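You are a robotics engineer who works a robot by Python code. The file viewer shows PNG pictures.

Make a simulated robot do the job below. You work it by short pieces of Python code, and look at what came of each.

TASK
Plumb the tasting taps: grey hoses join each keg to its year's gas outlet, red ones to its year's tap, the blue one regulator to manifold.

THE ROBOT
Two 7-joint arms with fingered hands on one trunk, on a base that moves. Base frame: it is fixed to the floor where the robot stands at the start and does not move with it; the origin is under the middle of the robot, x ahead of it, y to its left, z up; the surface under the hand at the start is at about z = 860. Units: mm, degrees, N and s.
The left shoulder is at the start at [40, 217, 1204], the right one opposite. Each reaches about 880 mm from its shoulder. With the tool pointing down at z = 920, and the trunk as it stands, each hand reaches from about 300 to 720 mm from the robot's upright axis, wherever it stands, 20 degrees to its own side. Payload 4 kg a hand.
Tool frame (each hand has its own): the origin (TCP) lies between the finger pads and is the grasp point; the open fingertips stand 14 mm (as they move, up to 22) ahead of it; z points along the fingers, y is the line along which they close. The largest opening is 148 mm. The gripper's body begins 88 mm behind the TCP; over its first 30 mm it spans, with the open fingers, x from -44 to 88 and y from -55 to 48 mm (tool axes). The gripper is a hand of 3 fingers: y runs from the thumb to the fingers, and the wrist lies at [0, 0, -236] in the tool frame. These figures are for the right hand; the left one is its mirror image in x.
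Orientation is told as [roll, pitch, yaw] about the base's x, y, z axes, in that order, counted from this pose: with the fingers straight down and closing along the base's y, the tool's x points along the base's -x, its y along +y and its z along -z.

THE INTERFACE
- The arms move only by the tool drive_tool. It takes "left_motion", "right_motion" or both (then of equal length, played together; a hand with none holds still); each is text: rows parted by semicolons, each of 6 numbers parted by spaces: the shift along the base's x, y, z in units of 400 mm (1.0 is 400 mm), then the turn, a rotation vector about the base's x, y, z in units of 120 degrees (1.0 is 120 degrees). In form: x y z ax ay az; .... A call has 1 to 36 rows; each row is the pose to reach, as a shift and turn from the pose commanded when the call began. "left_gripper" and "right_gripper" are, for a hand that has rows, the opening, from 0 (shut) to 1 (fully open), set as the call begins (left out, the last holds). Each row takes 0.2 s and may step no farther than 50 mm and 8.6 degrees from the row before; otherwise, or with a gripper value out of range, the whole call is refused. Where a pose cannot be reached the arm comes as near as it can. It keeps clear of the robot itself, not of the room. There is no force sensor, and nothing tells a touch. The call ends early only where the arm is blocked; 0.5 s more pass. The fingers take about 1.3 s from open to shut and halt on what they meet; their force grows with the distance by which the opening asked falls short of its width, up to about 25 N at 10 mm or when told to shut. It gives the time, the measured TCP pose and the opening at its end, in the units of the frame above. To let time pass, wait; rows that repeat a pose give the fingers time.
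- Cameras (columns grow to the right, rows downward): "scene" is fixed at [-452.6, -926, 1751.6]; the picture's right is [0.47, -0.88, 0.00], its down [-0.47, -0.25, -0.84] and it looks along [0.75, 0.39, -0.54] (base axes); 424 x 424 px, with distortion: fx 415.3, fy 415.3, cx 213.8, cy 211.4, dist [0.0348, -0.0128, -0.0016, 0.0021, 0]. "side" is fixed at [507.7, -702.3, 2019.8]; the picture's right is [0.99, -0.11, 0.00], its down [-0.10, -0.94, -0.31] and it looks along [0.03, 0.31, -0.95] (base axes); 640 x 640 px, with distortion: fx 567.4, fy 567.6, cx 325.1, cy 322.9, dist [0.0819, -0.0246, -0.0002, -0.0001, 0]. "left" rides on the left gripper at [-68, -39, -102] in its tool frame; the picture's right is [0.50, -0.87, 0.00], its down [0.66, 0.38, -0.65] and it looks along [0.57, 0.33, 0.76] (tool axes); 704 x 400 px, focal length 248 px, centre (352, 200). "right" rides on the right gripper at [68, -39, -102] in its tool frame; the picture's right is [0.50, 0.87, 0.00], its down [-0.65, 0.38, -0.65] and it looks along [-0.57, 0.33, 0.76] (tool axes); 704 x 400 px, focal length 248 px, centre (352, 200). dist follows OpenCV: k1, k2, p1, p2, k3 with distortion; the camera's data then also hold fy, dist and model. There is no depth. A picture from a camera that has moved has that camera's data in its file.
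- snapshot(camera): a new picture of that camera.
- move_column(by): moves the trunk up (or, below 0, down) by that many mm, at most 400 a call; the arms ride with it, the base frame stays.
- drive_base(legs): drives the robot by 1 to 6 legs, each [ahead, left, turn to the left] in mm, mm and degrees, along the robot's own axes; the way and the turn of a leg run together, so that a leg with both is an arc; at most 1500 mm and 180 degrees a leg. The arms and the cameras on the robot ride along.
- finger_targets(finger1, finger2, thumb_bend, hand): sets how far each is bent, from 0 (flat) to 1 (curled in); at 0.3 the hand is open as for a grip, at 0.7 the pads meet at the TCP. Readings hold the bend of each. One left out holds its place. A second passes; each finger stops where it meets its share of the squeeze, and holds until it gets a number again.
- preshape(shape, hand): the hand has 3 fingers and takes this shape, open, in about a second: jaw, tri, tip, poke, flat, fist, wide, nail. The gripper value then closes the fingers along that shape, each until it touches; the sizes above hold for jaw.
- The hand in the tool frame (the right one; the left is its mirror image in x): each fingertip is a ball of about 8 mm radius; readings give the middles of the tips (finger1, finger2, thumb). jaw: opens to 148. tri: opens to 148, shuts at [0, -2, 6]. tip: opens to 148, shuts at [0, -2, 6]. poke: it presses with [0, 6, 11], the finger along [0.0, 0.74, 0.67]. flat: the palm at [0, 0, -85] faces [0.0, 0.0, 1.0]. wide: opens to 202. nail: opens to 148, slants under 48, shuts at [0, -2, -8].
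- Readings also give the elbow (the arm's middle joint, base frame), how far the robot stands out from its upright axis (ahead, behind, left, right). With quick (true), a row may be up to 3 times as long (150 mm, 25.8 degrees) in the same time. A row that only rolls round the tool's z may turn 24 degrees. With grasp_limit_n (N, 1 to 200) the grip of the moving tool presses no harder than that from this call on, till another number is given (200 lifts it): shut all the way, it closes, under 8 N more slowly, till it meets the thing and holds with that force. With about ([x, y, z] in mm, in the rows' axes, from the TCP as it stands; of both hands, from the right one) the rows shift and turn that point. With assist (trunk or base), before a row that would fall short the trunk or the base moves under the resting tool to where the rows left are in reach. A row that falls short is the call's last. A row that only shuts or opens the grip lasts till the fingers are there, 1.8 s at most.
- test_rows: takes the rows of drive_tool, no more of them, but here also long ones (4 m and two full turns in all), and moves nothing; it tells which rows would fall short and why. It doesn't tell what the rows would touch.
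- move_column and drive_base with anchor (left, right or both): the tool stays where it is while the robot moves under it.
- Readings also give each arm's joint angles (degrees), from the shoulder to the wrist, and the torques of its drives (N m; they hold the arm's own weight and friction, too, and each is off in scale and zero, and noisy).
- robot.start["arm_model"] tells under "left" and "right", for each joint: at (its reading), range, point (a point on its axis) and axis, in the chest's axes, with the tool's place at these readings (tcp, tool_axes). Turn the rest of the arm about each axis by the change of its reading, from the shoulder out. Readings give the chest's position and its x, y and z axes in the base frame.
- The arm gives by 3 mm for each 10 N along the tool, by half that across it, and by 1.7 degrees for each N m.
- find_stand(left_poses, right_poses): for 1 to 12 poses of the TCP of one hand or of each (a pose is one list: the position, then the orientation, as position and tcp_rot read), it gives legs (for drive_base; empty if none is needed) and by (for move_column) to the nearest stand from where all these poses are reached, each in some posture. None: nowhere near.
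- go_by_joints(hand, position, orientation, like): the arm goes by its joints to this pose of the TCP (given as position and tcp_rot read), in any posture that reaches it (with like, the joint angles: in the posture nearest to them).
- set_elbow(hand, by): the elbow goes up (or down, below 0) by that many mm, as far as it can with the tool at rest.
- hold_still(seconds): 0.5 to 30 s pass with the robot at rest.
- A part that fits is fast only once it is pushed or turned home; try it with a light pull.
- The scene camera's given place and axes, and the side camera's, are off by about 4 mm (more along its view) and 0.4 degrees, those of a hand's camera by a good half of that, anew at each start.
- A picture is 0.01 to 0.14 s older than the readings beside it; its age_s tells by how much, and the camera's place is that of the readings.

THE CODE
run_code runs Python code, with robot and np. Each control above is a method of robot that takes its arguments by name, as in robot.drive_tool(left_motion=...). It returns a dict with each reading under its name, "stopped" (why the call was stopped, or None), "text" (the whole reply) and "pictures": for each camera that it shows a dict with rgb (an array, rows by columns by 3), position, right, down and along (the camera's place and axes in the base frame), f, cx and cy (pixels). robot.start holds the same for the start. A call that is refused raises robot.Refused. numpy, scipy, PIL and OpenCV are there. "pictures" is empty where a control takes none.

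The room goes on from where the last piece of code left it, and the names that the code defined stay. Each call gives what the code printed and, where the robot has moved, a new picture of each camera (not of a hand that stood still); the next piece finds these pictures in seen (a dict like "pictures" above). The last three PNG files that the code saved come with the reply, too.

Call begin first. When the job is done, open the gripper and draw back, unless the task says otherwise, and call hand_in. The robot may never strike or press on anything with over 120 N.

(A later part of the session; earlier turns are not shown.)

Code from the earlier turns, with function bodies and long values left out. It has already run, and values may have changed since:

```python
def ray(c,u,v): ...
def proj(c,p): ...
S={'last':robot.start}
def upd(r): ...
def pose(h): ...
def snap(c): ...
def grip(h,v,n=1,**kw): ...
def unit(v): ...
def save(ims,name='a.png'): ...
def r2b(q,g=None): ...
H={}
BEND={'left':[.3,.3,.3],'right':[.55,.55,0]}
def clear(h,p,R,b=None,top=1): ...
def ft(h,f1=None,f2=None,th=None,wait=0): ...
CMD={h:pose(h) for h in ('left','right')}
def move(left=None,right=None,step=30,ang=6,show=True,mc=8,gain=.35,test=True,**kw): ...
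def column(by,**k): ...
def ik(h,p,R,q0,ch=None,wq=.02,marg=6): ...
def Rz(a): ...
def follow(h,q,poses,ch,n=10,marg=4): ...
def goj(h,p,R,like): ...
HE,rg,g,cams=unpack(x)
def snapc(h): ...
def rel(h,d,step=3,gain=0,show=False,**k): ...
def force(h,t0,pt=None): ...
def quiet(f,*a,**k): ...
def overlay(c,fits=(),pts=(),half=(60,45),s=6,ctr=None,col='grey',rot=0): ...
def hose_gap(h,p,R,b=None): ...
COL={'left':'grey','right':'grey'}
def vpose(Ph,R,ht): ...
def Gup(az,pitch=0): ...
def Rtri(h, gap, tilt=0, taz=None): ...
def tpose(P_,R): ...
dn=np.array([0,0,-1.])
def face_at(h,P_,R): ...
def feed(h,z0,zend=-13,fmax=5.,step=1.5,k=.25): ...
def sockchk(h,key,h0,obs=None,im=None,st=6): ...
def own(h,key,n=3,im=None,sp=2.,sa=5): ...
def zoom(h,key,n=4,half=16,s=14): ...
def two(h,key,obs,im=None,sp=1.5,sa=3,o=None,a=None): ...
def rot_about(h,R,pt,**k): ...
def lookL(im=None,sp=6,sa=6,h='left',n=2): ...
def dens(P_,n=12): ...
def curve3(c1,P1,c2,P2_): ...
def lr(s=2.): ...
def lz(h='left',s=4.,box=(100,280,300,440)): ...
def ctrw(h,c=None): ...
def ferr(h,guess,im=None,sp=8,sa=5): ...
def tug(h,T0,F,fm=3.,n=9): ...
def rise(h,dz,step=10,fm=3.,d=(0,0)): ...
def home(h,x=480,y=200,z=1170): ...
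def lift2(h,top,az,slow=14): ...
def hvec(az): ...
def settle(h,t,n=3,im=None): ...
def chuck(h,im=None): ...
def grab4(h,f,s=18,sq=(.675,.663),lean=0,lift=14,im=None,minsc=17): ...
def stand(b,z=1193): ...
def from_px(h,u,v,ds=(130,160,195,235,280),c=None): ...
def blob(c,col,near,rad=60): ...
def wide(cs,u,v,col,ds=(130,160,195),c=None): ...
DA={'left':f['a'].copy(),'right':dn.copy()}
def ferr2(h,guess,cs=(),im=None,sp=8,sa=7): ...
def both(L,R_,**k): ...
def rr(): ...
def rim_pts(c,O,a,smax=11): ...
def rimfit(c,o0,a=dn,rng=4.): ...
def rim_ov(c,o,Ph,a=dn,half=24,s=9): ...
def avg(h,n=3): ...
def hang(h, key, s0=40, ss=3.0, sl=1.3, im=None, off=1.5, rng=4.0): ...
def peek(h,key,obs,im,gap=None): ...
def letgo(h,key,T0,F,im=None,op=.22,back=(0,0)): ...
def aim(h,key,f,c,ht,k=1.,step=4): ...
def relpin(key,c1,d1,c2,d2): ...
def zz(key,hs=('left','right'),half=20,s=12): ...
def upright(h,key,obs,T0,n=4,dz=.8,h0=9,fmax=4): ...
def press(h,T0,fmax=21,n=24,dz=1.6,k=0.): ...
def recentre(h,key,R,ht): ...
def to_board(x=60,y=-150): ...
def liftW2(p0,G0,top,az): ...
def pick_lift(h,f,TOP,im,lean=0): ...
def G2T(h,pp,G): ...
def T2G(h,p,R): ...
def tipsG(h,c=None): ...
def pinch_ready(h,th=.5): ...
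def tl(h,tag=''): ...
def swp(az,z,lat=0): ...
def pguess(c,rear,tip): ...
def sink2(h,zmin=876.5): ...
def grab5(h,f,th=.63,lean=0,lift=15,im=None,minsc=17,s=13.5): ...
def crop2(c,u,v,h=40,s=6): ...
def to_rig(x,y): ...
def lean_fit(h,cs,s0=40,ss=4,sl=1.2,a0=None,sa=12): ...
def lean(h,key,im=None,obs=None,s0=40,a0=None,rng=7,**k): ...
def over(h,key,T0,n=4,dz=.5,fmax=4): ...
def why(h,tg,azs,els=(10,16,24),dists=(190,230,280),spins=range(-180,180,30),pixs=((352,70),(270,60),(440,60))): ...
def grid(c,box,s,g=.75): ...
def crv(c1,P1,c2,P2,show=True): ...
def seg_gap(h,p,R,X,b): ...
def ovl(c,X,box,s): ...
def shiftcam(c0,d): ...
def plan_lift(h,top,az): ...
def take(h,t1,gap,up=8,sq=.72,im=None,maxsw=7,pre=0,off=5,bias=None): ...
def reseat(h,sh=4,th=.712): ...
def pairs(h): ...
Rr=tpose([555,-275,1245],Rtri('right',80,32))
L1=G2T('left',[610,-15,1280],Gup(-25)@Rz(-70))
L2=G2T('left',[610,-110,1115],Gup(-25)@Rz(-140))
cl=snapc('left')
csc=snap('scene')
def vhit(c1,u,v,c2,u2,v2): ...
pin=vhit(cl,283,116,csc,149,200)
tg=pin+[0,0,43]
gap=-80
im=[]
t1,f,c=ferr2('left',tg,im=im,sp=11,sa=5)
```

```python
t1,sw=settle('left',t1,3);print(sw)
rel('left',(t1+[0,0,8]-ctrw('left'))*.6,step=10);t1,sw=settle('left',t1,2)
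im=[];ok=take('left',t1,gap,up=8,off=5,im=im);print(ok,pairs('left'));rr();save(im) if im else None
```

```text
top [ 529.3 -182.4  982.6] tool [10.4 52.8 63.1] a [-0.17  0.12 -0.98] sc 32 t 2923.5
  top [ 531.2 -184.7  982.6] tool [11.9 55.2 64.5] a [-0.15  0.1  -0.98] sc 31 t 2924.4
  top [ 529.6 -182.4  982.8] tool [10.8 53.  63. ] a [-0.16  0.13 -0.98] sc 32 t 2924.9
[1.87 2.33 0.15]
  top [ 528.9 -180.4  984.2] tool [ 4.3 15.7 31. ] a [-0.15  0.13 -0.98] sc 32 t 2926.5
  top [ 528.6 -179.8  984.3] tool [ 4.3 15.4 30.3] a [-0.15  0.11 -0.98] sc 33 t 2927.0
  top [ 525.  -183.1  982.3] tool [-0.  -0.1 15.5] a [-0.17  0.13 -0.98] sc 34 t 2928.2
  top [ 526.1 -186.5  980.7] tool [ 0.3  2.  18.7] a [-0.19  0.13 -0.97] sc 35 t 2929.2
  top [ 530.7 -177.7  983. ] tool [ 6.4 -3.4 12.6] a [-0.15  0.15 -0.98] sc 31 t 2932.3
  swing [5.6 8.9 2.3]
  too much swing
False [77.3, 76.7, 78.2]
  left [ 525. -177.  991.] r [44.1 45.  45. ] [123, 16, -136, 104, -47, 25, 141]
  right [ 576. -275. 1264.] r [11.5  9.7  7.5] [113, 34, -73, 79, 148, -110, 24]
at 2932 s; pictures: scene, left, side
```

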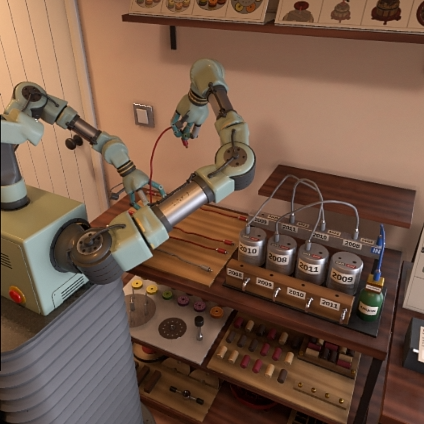

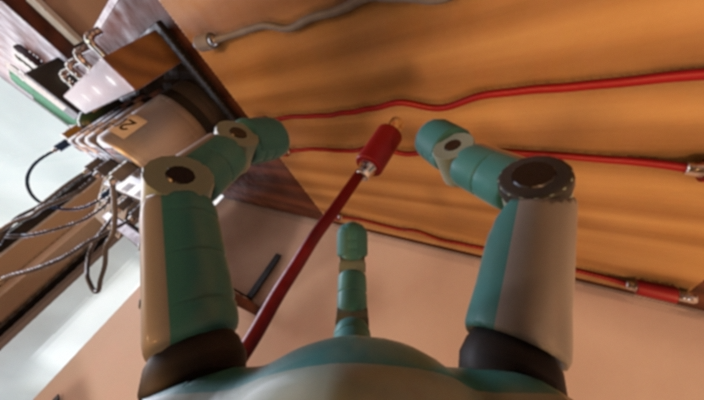

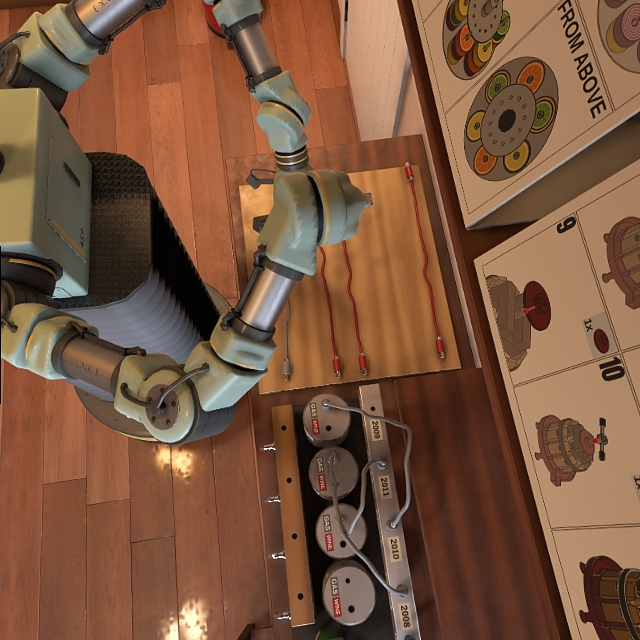

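```python
move(left=tpose([520,20,1060],Rtri('left',-80,32)),step=20,show=False)
p,R=CMD['left'];goj('left',p,R,[85,30,-78,95,105,-82,20])
tg=np.array([527,-181,983.]);move(left=tpose(tg-hvec(gap)*25+[0,0,8],Rtri('left',gap,32)),step=14,show=False,mc=3);rr()
upd(robot.hold_still(seconds=10));t1,sw=settle('left',tg,3);print(sw)
```

```text
plan [ 87.  53. -71. 104. 135. -94.   1.] 0.0
left [ 518.8   23.5 1065.3] [  31.9   -0.2 -169.9] gap 73.4 q [ 88  54 -71 105 136 -94   1] elb [ 307  333 1190]
  left [ 523. -156.  991.] r [44.1 44.4 45. ] [83, 32, -77, 106, 113, -82, 17]
  right [ 574. -274. 1265.] r [11.3  9.4  6.3] [113, 34, -73, 79, 148, -111, 25]
  top [ 522.9 -188.5  982.2] tool [-6.1 22.7 29.3] a [-0.16  0.13 -0.98] sc 29 t 2956.3
  top [ 530.  -184.1  978.8] tool [ 1.6 18.4 30.6] a [-0.1   0.24 -0.97] sc 26 t 2959.2
  top [ 530.2 -183.8  981.6] tool [ 1.8 19.6 28.1] a [-0.13  0.14 -0.98] sc 32 t 2961.8
[7.24 4.64 3.34]
at 2962 s; pictures: scene, left, side
```

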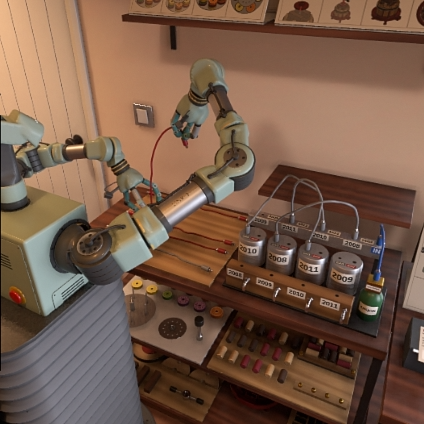

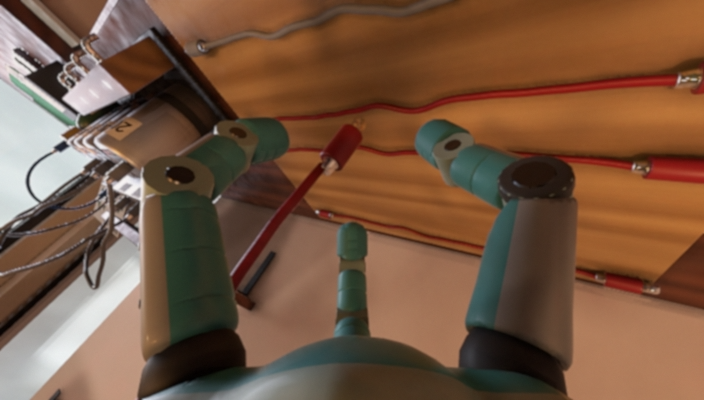

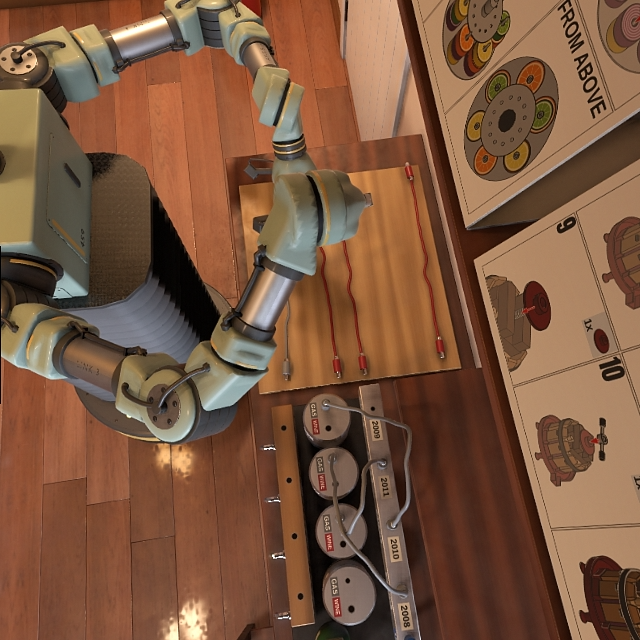

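```python
def cage(h,t,up=8,bias=None,im=None):
    bias={'left':.02,'right':0.}[h] if bias is None else bias
    p,R=pose(h);t=t+(p+R@HE[h][0]-t)*bias
    quiet(rel,h,t-DA[h]*up-R[:,1]*-1.5-ctrw(h),step=6,gain=.3);quiet(rel,h,t-DA[h]*up-R[:,1]*-1.5-ctrw(h),step=6)
    ft(h,.63,.63,.625)
    if im is not None: im.append(lz(h,s=2.6,box=(100,260,290,420)))
    ft(h,.67,.67,.665);ft(h,.697,.697,.685)
    if im is not None: im.append(lz(h,s=2.6,box=(100,260,290,420)))
    ft(h,.72,.72,None);ft(h,None,None,.712);BEND[h]=[.68]*3;print('  cage',pairs(h))
    if im is not None: im.append(lz(h,s=2.6,box=(100,260,290,420)))
print(pairs('right'));DA['left']=unit([-.15,.13,-.98]);im=[];cage('left',np.array([527,-184,982.]),im=im);save(im);rr()
```

```text
[18.5, 15.4, 15.8]
[[-18, 12, 6], [18, 11, 6], [0, -23, 6]]
[[-8, 5, 6], [9, 5, 6], [0, -12, 6]]
  cage [12.9, 14.9, 14.1]
[[-7, 4, 5], [6, 3, 5], [0, -9, 6]]
  left [ 526. -183.  993.] r [7.9 7.1 9.2] [83, 27, -77, 104, 111, -81, 19]
  right [ 574. -274. 1265.] r [11.2 10.2  6.8] [113, 34, -73, 79, 148, -111, 25]
at 2973 s; pictures: scene, left, side, a.png
```

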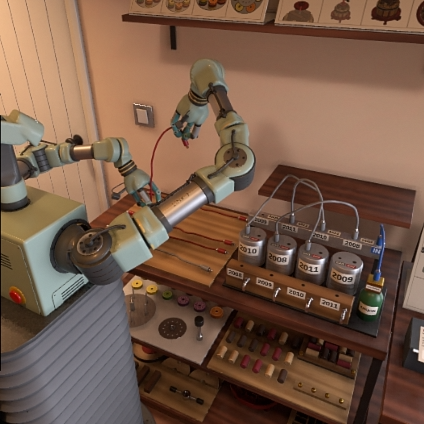

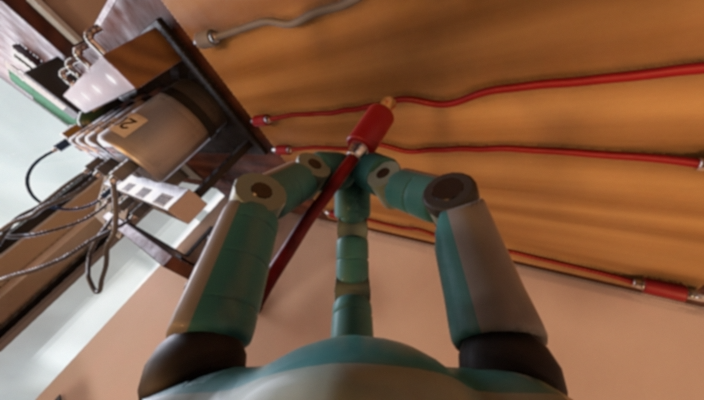

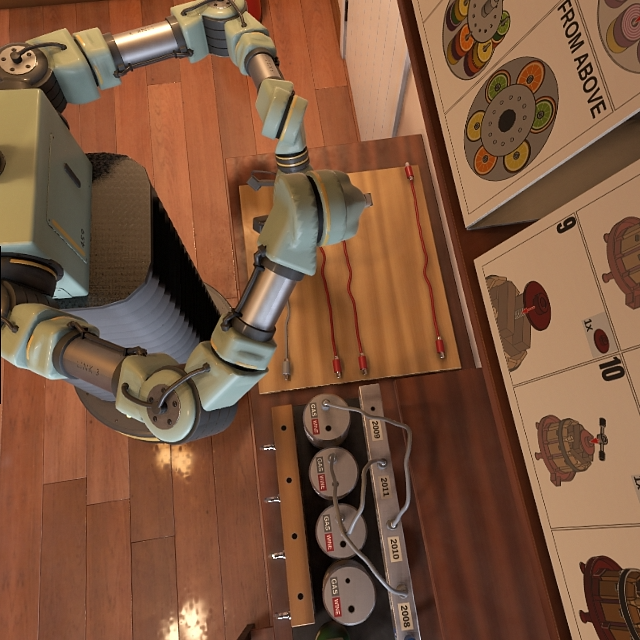

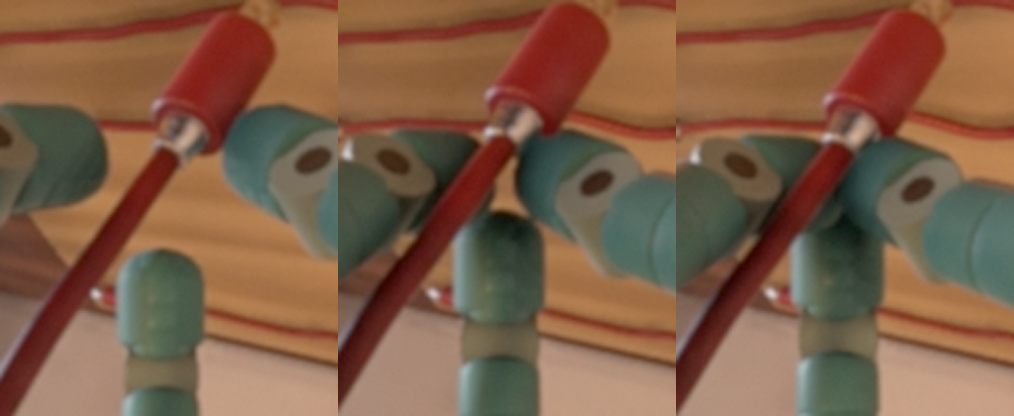

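```python
ft('left',.5,.5,.5);BEND['left']=[.5]*3;upd(robot.hold_still(seconds=6))
t1,sw=settle('left',np.array([524,-182,985.]),5);print(t1,sw,pairs('right'))
```

```text
top [ 524.1 -185.   980.3] tool [-2.4 -5.3 16.4] a [-0.18  0.15 -0.97] sc 33 t 2980.0
  top [ 525.  -185.6  979.3] tool [-1.6 -5.1 17.6] a [-0.2   0.16 -0.97] sc 34 t 2980.6
  top [ 524.3 -185.8  979.2] tool [-2.3 -5.1 17.7] a [-0.19  0.17 -0.97] sc 35 t 2981.1
  top [ 522.4 -184.4  981.4] tool [-3.9 -5.4 14.9] a [-0.16  0.15 -0.97] sc 34 t 2981.6
  top [ 523.  -185.   980.7] tool [-3.4 -5.2 16. ] a [-0.17  0.16 -0.97] sc 35 t 2982.1
[ 523.76 -185.18  980.18] [2.57 1.44 2.18] [19.5, 16.1, 14.2]
at 2982 s; pictures: scene, left, side
```

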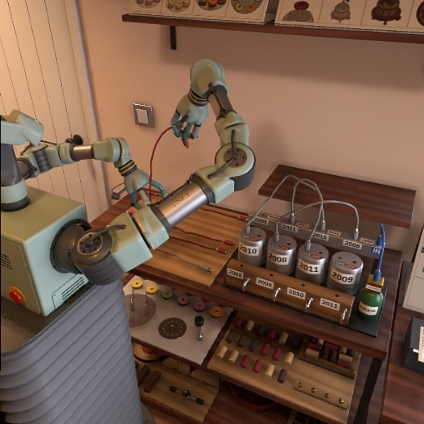

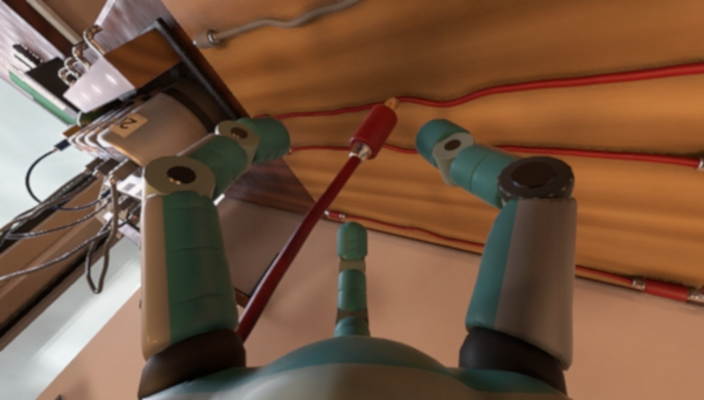

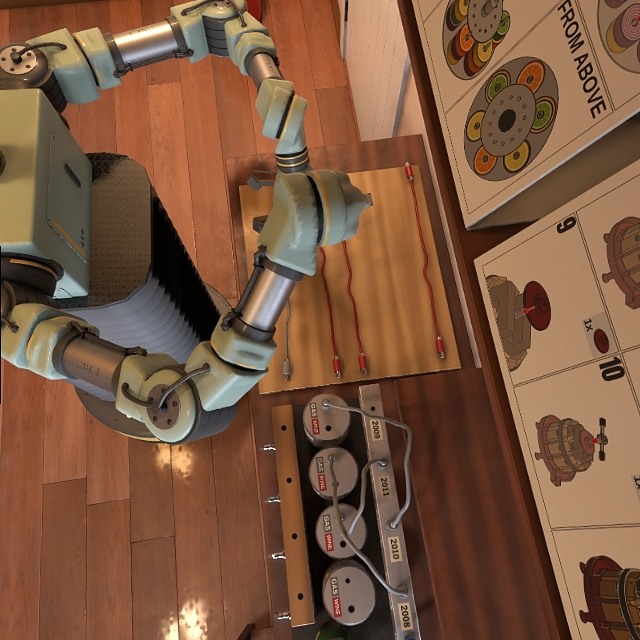

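```python
im=[];ok=take('left',t1,gap,up=8,off=7,im=im,bias=.03);print(ok,pairs('left'),pairs('right'));rr();save(im) if im else None
```

```text
top [ 522.3 -183.6  983.3] tool [ 4.  -2.5  7.7] a [-0.17  0.15 -0.97] sc 36 t 2982.7
  top [ 522.1 -183.2  983.7] tool [ 3.6 -2.5  7.1] a [-0.17  0.14 -0.98] sc 36 t 2983.2
  top [ 522.5 -183.6  983.4] tool [ 3.9 -2.4  7.7] a [-0.17  0.15 -0.97] sc 36 t 2983.7
  swing [0.4 0.4 0.4]
  trim [-4.5  4.2  5.3]
[[-11, 6, 7], [28, 16, 6], [-1, -10, 6]]
  chuck r [ 9.7 11.9  7.2]
  evened [ 8.9 11.1  8.2]
[[-8, 3, 6], [10, 6, 6], [0, -8, 4]]
True [18.2, 14.1, 16.9] [19.5, 16.1, 14.2]
  left [ 515. -181.  991.] r [ 8.9 11.1  8.2] [83, 28, -78, 106, 111, -81, 21]
  right [ 574. -274. 1265.] r [11.2 10.2  6.8] [113, 34, -73, 79, 148, -111, 25]
at 2990 s; pictures: scene, left, side, a.png
```

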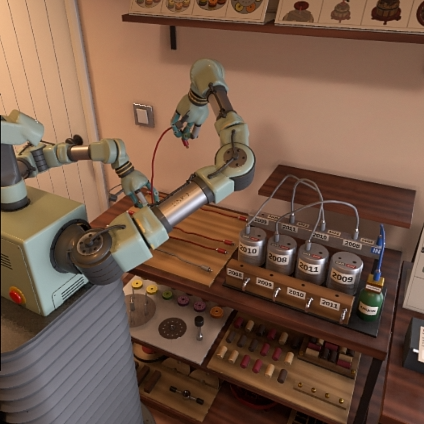

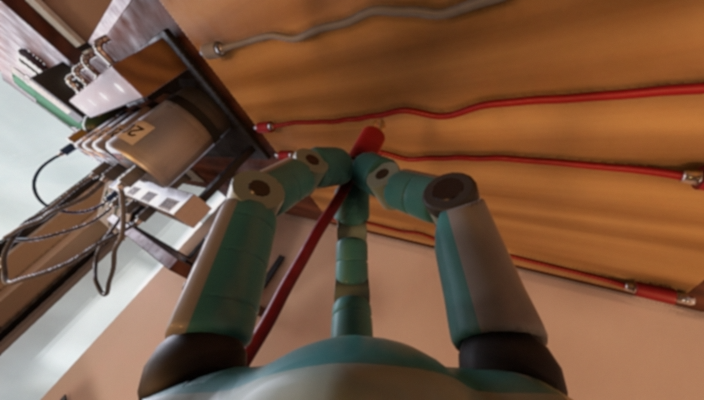

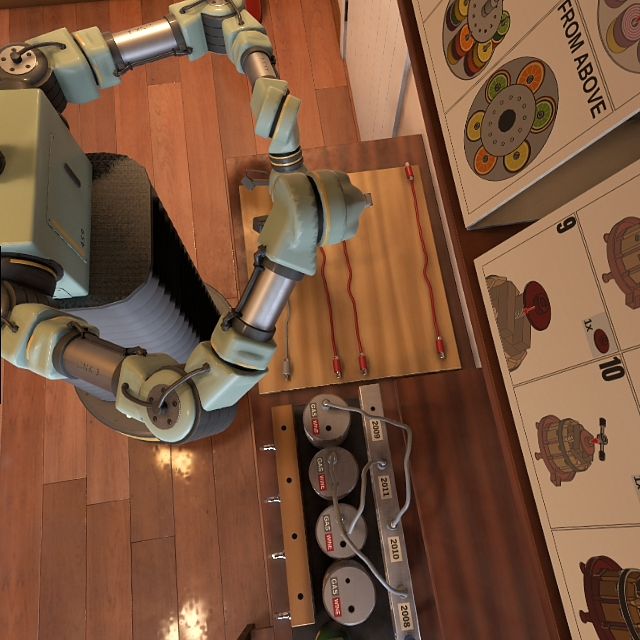

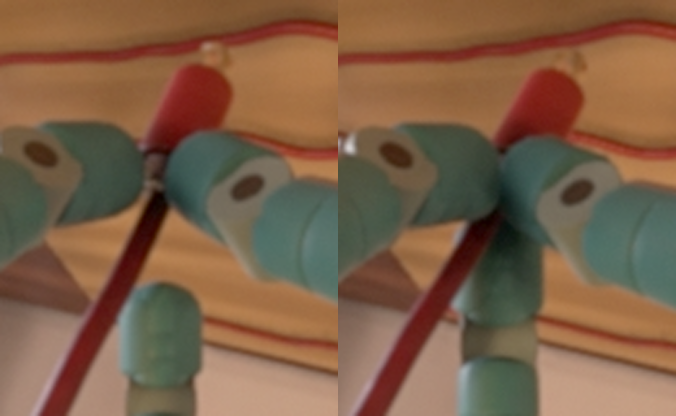

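```python
both(tpose([560,-90,1200],Rtri('left',-100,22)),tpose([520,-270,1200],Rtri('right',70,22)));print(pairs('left'),pairs('right'))
for key,h,gs in (('T4','right',(-10,0,15,30,45,60,90,120)),('W3','left',(-170,-150,-135,-120)),('T1','left',(0,-20,-40,-60,-80,-100,-120)),('W2','right',(75,90,105,120))):
    P_=r2b(H[key]);print(key,[(g,clear(h,*vpose(P_,Rtri(h,g,0),33),b=[.69]*3)[:2],round(clear(h,*vpose(P_,Rtri(h,g,0),40),b=[.6]*3)[0]),round(hose_gap(h,*vpose(P_,Rtri(h,g,0),33),b=[.69]*3))) for g in gs])
```

```text
OFF right [-1.63 -3.29  0.34] 0.4
[17.2, 14.1, 15.7] [19.5, 16.1, 14.2]
T4 [(-10, (10.1, 'keg'), 9, 40), (0, (16.7, 'keg'), 17, 39), (15, (9.4, 'keg'), 8, 41), (30, (0.6, 'keg'), -3, 46), (45, (-4.8, 'keg'), -12, 47), (60, (-6.2, 'keg'), -12, 46), (90, (-1.2, 'keg'), -5, 46), (120, (16.7, 'keg'), 17, 39)]
W3 [(-170, (11.0, 'plugG3'), 10, -17), (-150, (17.7, 'plugG3'), 19, -17), (-135, (14.1, 'plugG3'), 14, -16), (-120, (9.0, 'plugG3'), 8, -17)]
T1 [(0, (16.7, 'keg'), 17, 47), (-20, (4.0, 'keg'), 2, 35), (-40, (-4.6, 'keg'), -11, 29), (-60, (-6.2, 'keg'), -12, 32), (-80, (-3.5, 'keg'), -9, 42), (-100, (6.2, 'keg'), 4, 46), (-120, (16.7, 'keg'), 17, 47)]
W2 [(75, (12.7, 'plugG2'), 12, -14), (90, (13.3, 'plugG3'), 9, -18), (105, (14.1, 'plugG2'), 11, -14), (120, (9.0, 'plugG2'), 8, -18)]
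at 2998 s; pictures: scene, right, left, side
```

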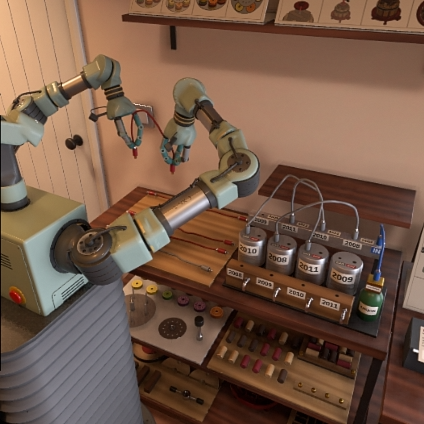

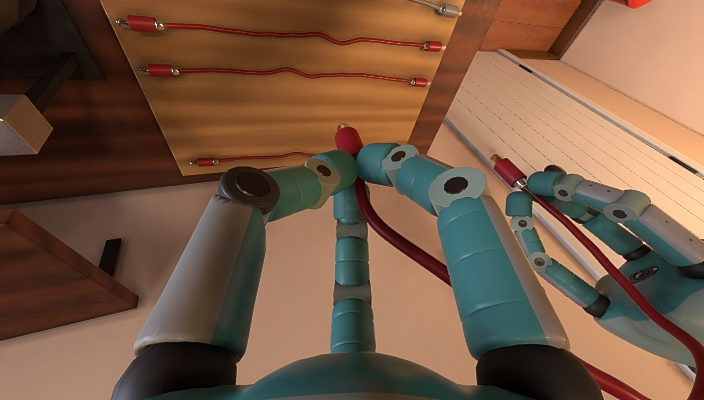

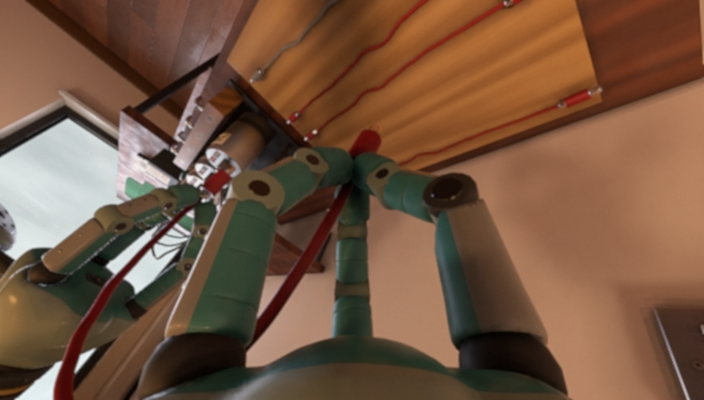

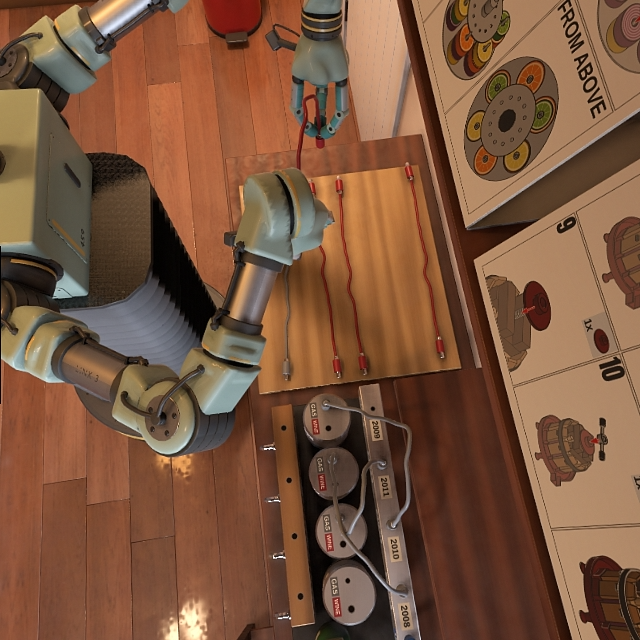

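```python
PT,PW=r2b(H['T4']),r2b(H['W3']);QL=[105,35,-80,95,140,-108,20];QR=[105,30,-80,85,140,-112,0]
for bx,by,cz in ((0,-760,1230),(-20,-760,1200),(0,-800,1230),(20,-780,1230),(-20,-800,1260)):
    ch=stand((bx,by),cz);s=''
    for h,ps,q0 in (('right',[tpose(PT+[0,0,170],Rtri('right',100,10)),vpose(PT,Rtri('right',115,0),33)],QR),('left',[tpose([440,-650,1130],Rtri('left',-100,20)),tpose(PW+[-40,0,70],Rtri('left',-140,20,150)),vpose(PW,Rtri('left',-140,0),33)],QL)):
        q,e=ik(h,*ps[0],q0,ch);q2,e2=follow(h,q,ps[1:],ch);s+=' %s %s %.1f %s %.1f'%(h,np.round(q).astype(int),e,np.round(q2).astype(int),e2)
    print(bx,by,cz,s)
```

```text
0 -760 1230  right [ 102   30  -85  104  142 -108   10] 0.0 [  88   25  -90  106  123 -109    2] 0.0 left [  97   40  -76  107  145 -108    5] 0.0 [  90   10  -80   78  131 -124  -28] 0.0
-20 -760 1200  right [ 105   28  -85   97  146 -111    7] 0.0 [  91   24  -88  102  128 -112   -1] 0.0 left [ 100   37  -76  100  150 -112    4] 0.0 [  92    7  -78   71  134 -128  -30] 0.0
0 -800 1230  right [ 102   24  -85  101  141 -106   12] 0.0 [  88   19  -91  103  123 -108    4] 0.0 left [  96   45  -75  107  148 -110    2] 0.0 [  89   16  -79   83  132 -125  -29] 0.0
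20 -780 1230  right [ 103   28  -85  107  141 -106   14] 0.0 [  89   22  -91  109  123 -108    6] 0.0 left [  97   44  -75  112  147 -108    6] 0.0 [  90   14  -81   87  133 -124  -25] 0.0
-20 -800 1260  right [  98   23  -85   98  136 -106    9] 0.0 [  84   18  -90   98  119 -108   -1] 0.0 left [  92   44  -75  104  143 -109   -2] 0.0 [  86   14  -79   78  127 -123  -34] 0.0
at 2998 s; pictures: none, as the robot has not moved
```

```python
both(tpose([463,-22,1135],Rtri('left',-95,20)),tpose([453,-199,1120],Rtri('right',95,15)));print(pairs('left'),pairs('right'))
column(40);to_rig(10,-790);print(pairs('left'),pairs('right'))
```

```text
[17.2, 14.1, 15.7] [19.5, 16.1, 14.2]
chest [27.7, -153.9, 1224.2] None
base [-122.9, -152.3, -0.5] None
base [-125.6, -808.2, -0.4] None
  left [ 318. -674. 1175.] r [8.9 9.9 8.2] [106, 43, -78, 106, 153, -110, 9]
  right [ 308. -852. 1160.] r [11.2 10.2  6.8] [104, 28, -76, 106, 148, -111, 23]
base [10.5, -790.3, 0.1] None
  left [ 450. -653. 1175.] r [8.9 9.9 8.2] [106, 44, -78, 106, 153, -110, 9]
  right [ 440. -832. 1159.] r [11.2 10.2  6.8] [104, 28, -76, 106, 148, -111, 23]
[('left', (138.5, 'plugG2', 'f3_2')), ('right', (136.8, 'plugREG', 'f3_2'))]
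[17.2, 14.1, 15.7] [19.5, 16.1, 14.2]
at 3012 s; pictures: scene, right, left, side
```

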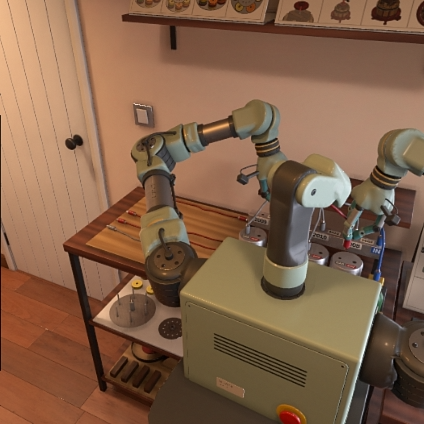

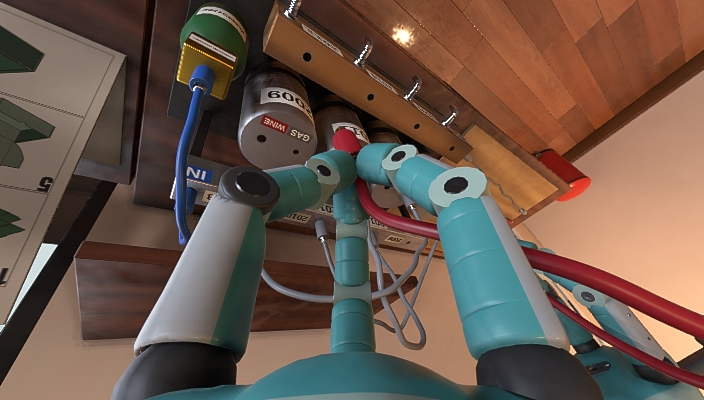

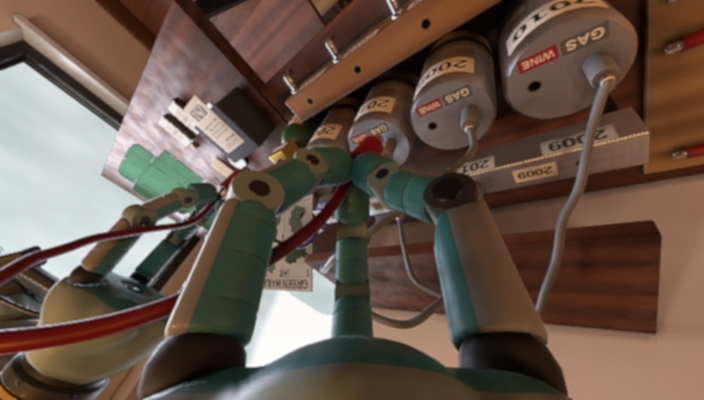

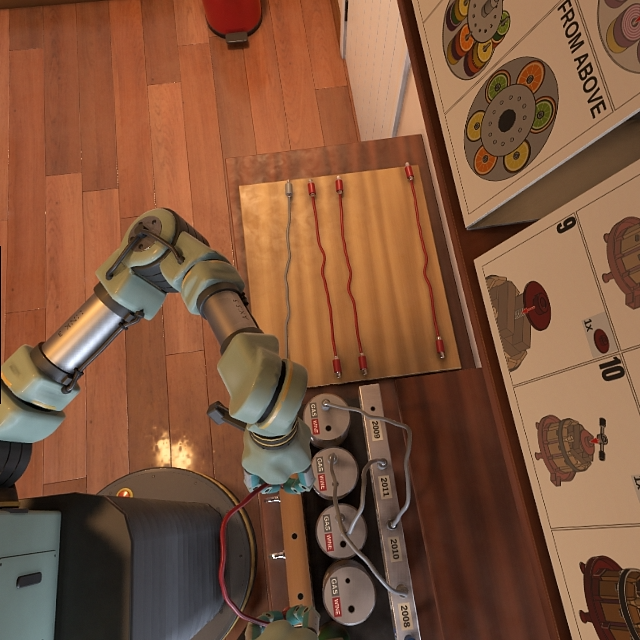

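```python
move(right=vpose(PT+[-4,4,0],Rtri('right',113,0),80),step=8,show=False);upd(robot.hold_still(seconds=1));print(pairs('right'))
im=[];c,f,e=lean('right','T4',im,s0=40,rng=9);im.append(overlay(c,pts=[PT],half=(45,45),s=5,ctr=(345,140)));save(im)
```

```text
[18.1, 15.3, 14.2]
   T4 rim-tip [-2.2 -1.9 27.1] tip [-1.1 -0.7 24.6] a [ 0.1  -0.13 -0.99] s 42.3 lat [-0.1  0.  -0. ] sc 19.2 holes [3]
at 3017 s; pictures: scene, right, side, a.png
```

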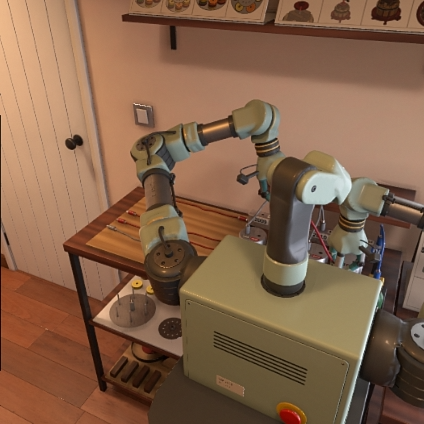

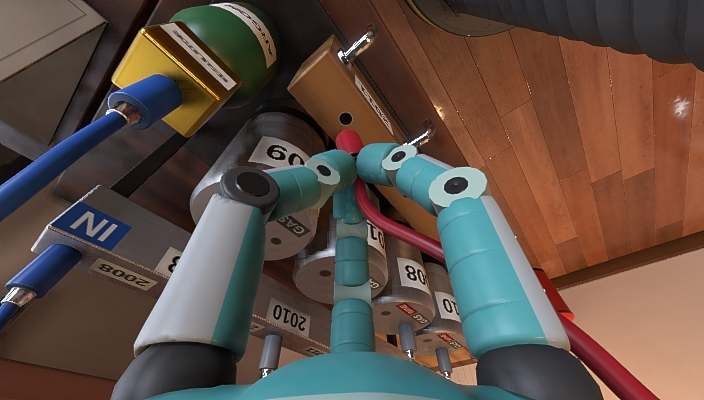

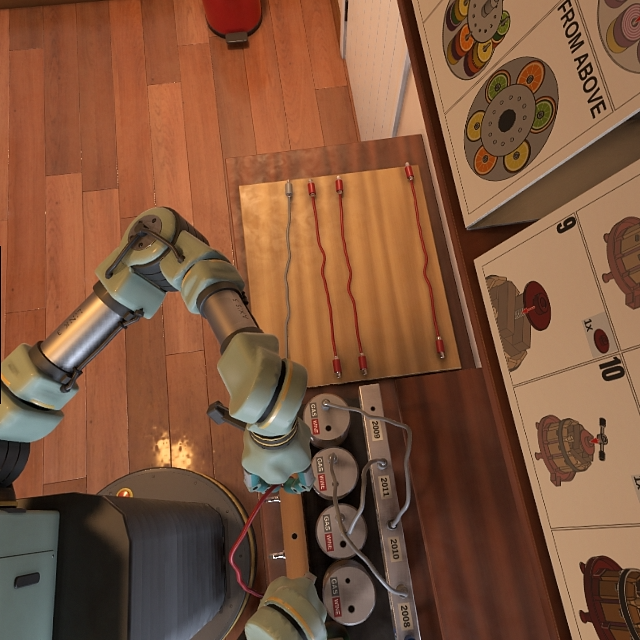

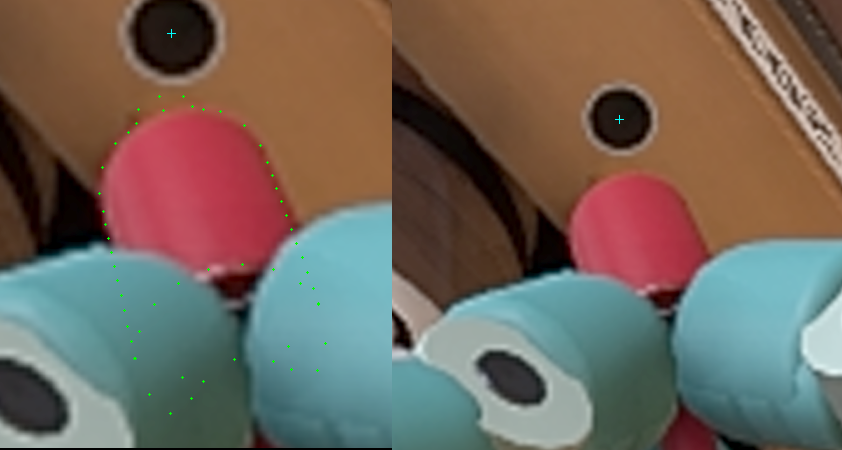

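```python
quiet(rel,'right',[1.2,.8,-18.5],step=3);upd(robot.hold_still(seconds=1));a0=f['a']
im=[];c,f,e=lean('right','T4',im,s0=41.5,a0=a0,rng=3);im.append(zoom('right','T4',half=20,s=11));cl=avg('left');uv=proj(cl,PT);print(uv)
im.append(overlay(cl,[f],pts=[PT],half=(25,25),s=9,ctr=uv,col='red'));save(im)
```

```text
T4 rim-tip [-0.8  1.4  7. ] tip [-0.8  1.1  5.8] a [ 0.07 -0.14 -0.99] s 42.7 lat [ 0.3 -0.1  0. ] sc 19.7 holes [3]
[309.82 101.38]
at 3020 s; pictures: scene, right, side, a.png
```

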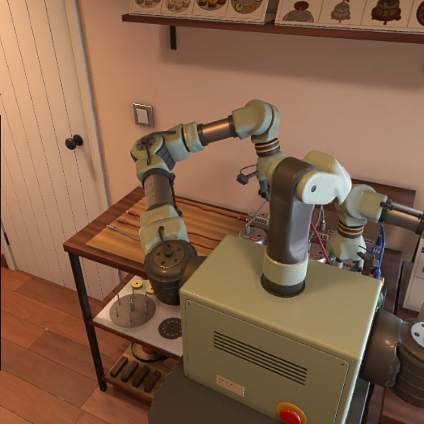

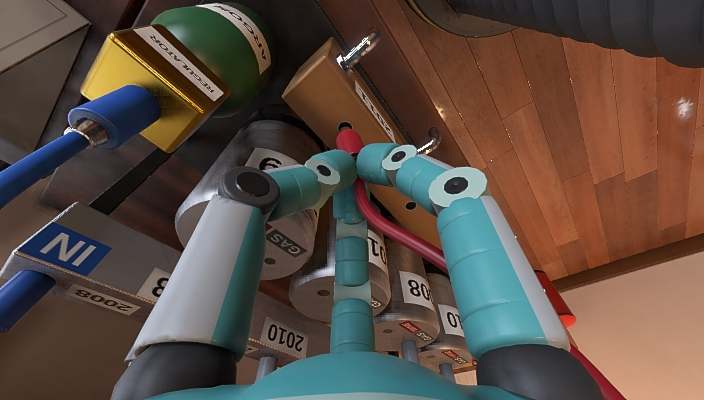

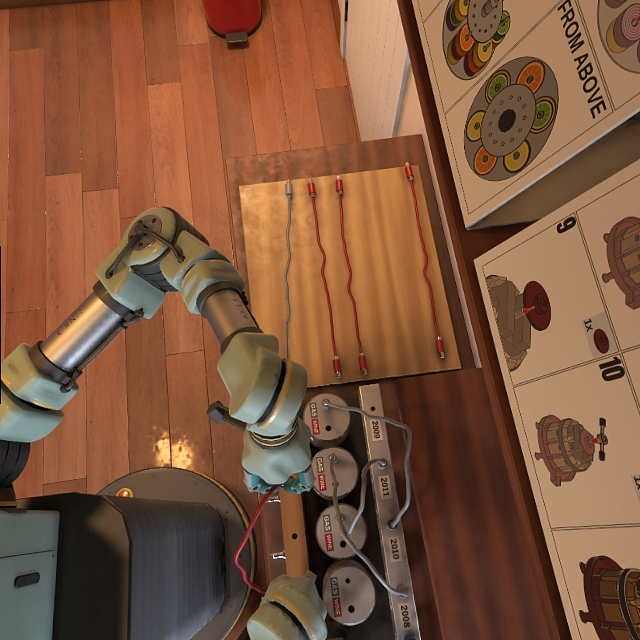

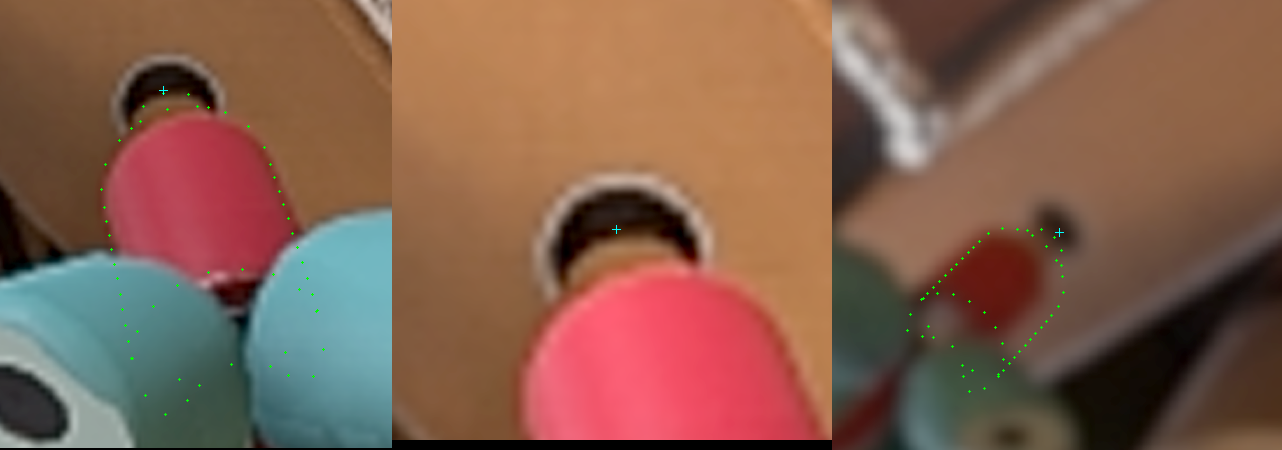

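```python
z,F,T0=feed('right',6,zend=-6,fmax=3,k=0)
im=[zoom('right','T4',half=20,s=11)];cl=avg('left');im.append(overlay(cl,[],pts=[PT],half=(25,25),s=9,ctr=proj(cl,PT),col='red'));save(im);print(pairs('right'))
```

```text
[(4.5, [-0.4, -0.6, 1.2]), (3.0, [-0.1, -0.1, 0.7]), (1.5, [-0.3, -0.1, 0.4]), (0.0, [-0.3, -0.3, 0.8]), (-1.5, [0.1, -0.1, 0.9]), (-3.0, [-0.1, -0.2, 0.7]), (-4.5, [-0.2, 0.0, 2.2]), (-6.0, [-0.3, 0.2, 3.8])]
[18.1, 15.3, 14.2]
at 3025 s; pictures: scene, right, side, a.png
```

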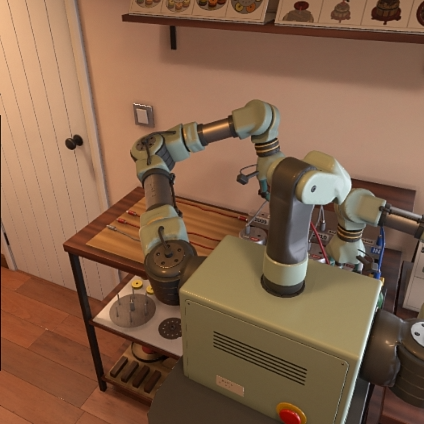

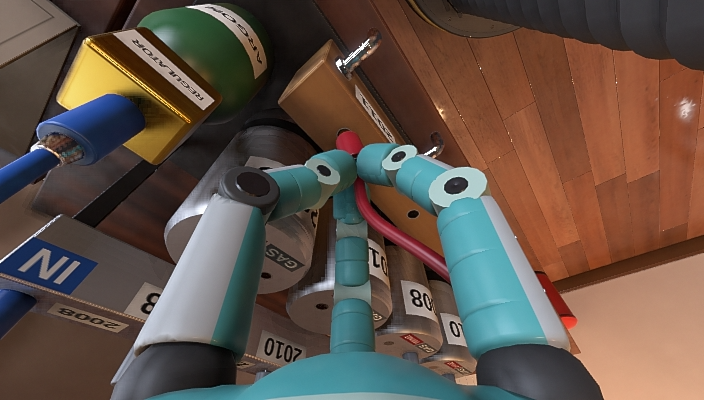

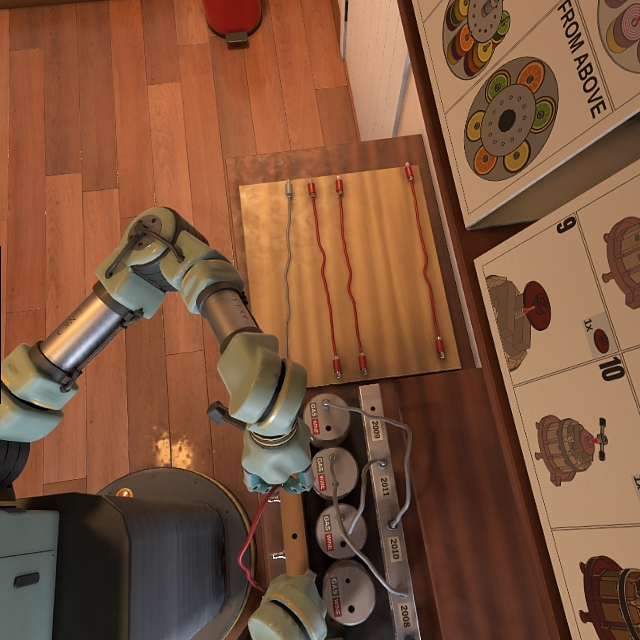

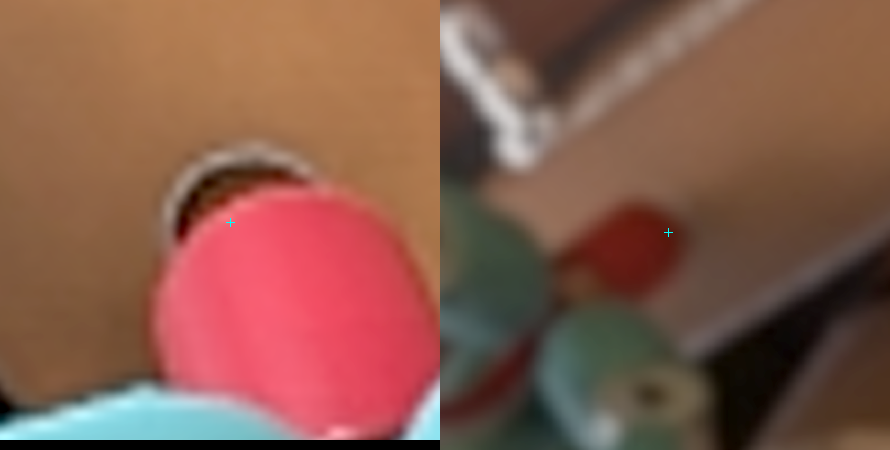

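```python
over('right','T4',T0,n=4,dz=.5)
im=[];peek('right','T4',None,im);ft('right',.70,.70,.695);F=press('right',T0,fmax=23);peek('right','T4',None,im);save(im);print(clear('right',*pose('right'),b=[.62]*3))
```

```text
over [ 5.3 -5.4 -0. ] ht 49.8
   [[-0.3, 0.2, 4.2], [-0.3, 0.8, 3.4], [-0.1, 0.5, 3.6], [-0.1, 0.8, 2.7]]
  ctr [ 0.2  1.9 48.6] [[9, 5, 7], [-9, 4, 6], [-1, -7, 5]]
  press [3.0, 4.7, 6.0, 8.9, 7.7, 13.0, 15.5, 16.4, 20.6, 22.1, 23.7] lat [-2.3  0. ]
  ctr [ 1.4  1.  42. ] [[9, 4, 6], [-10, 5, 6], [1, -11, 6]]
(9.1, 'keg', 'f2_1')
at 3041 s; pictures: scene, right, side, a.png
```

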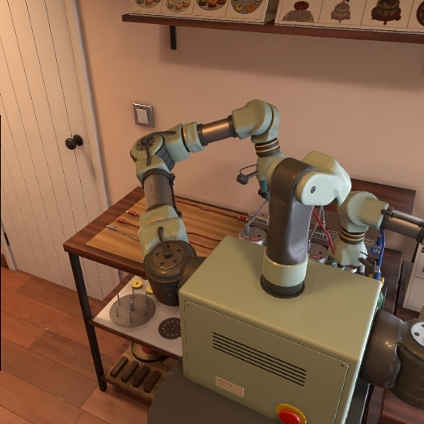

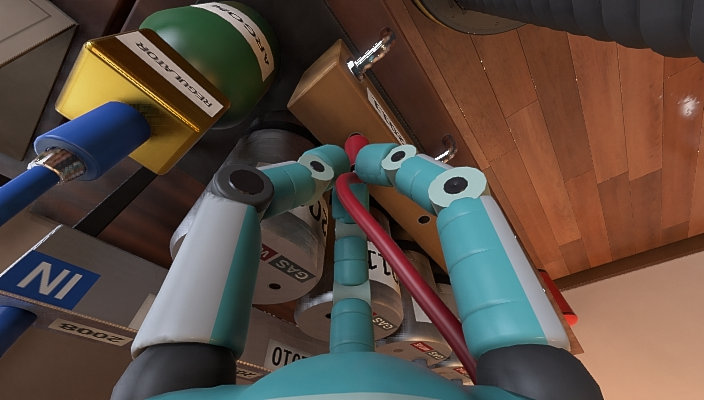

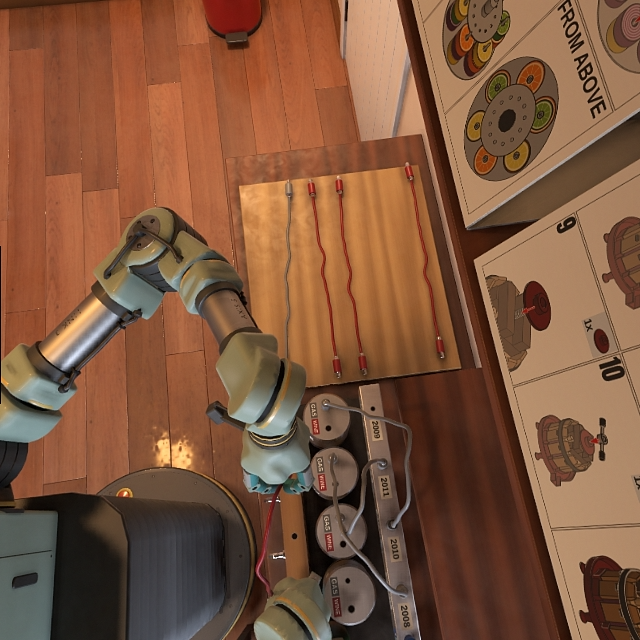

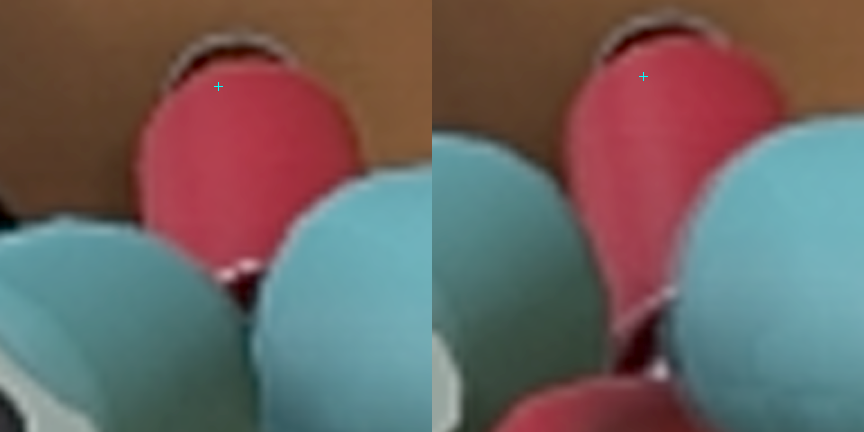

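```python
quiet(rel,'right',[0,0,9],step=2);print(force('right',T0).round(1),S['last']['right_fingertips'])
c=avg('right');cl=avg('left');print(ctrw('right',c)-PT,c['d'],c.get('nh'))
save([overlay(c,[],pts=[PT,ctrw('right',c)],half=(40,45),s=7,ctr=(350,160)),overlay(cl,[],pts=[PT,ctrw('right',c)],half=(35,35),s=9,ctr=proj(cl,PT+[0,0,25]))])
```

```text
[ 3.1 -1.9  5.4] [[12.9, 5.7, 6.9], [-6.4, 4.5, 6.0], [0.2, -10.4, 6.4]]
[ 1.97 -0.52 41.01] [-2.16  0.29 -2.29] 1
at 3043 s; pictures: scene, right, side, a.png
```

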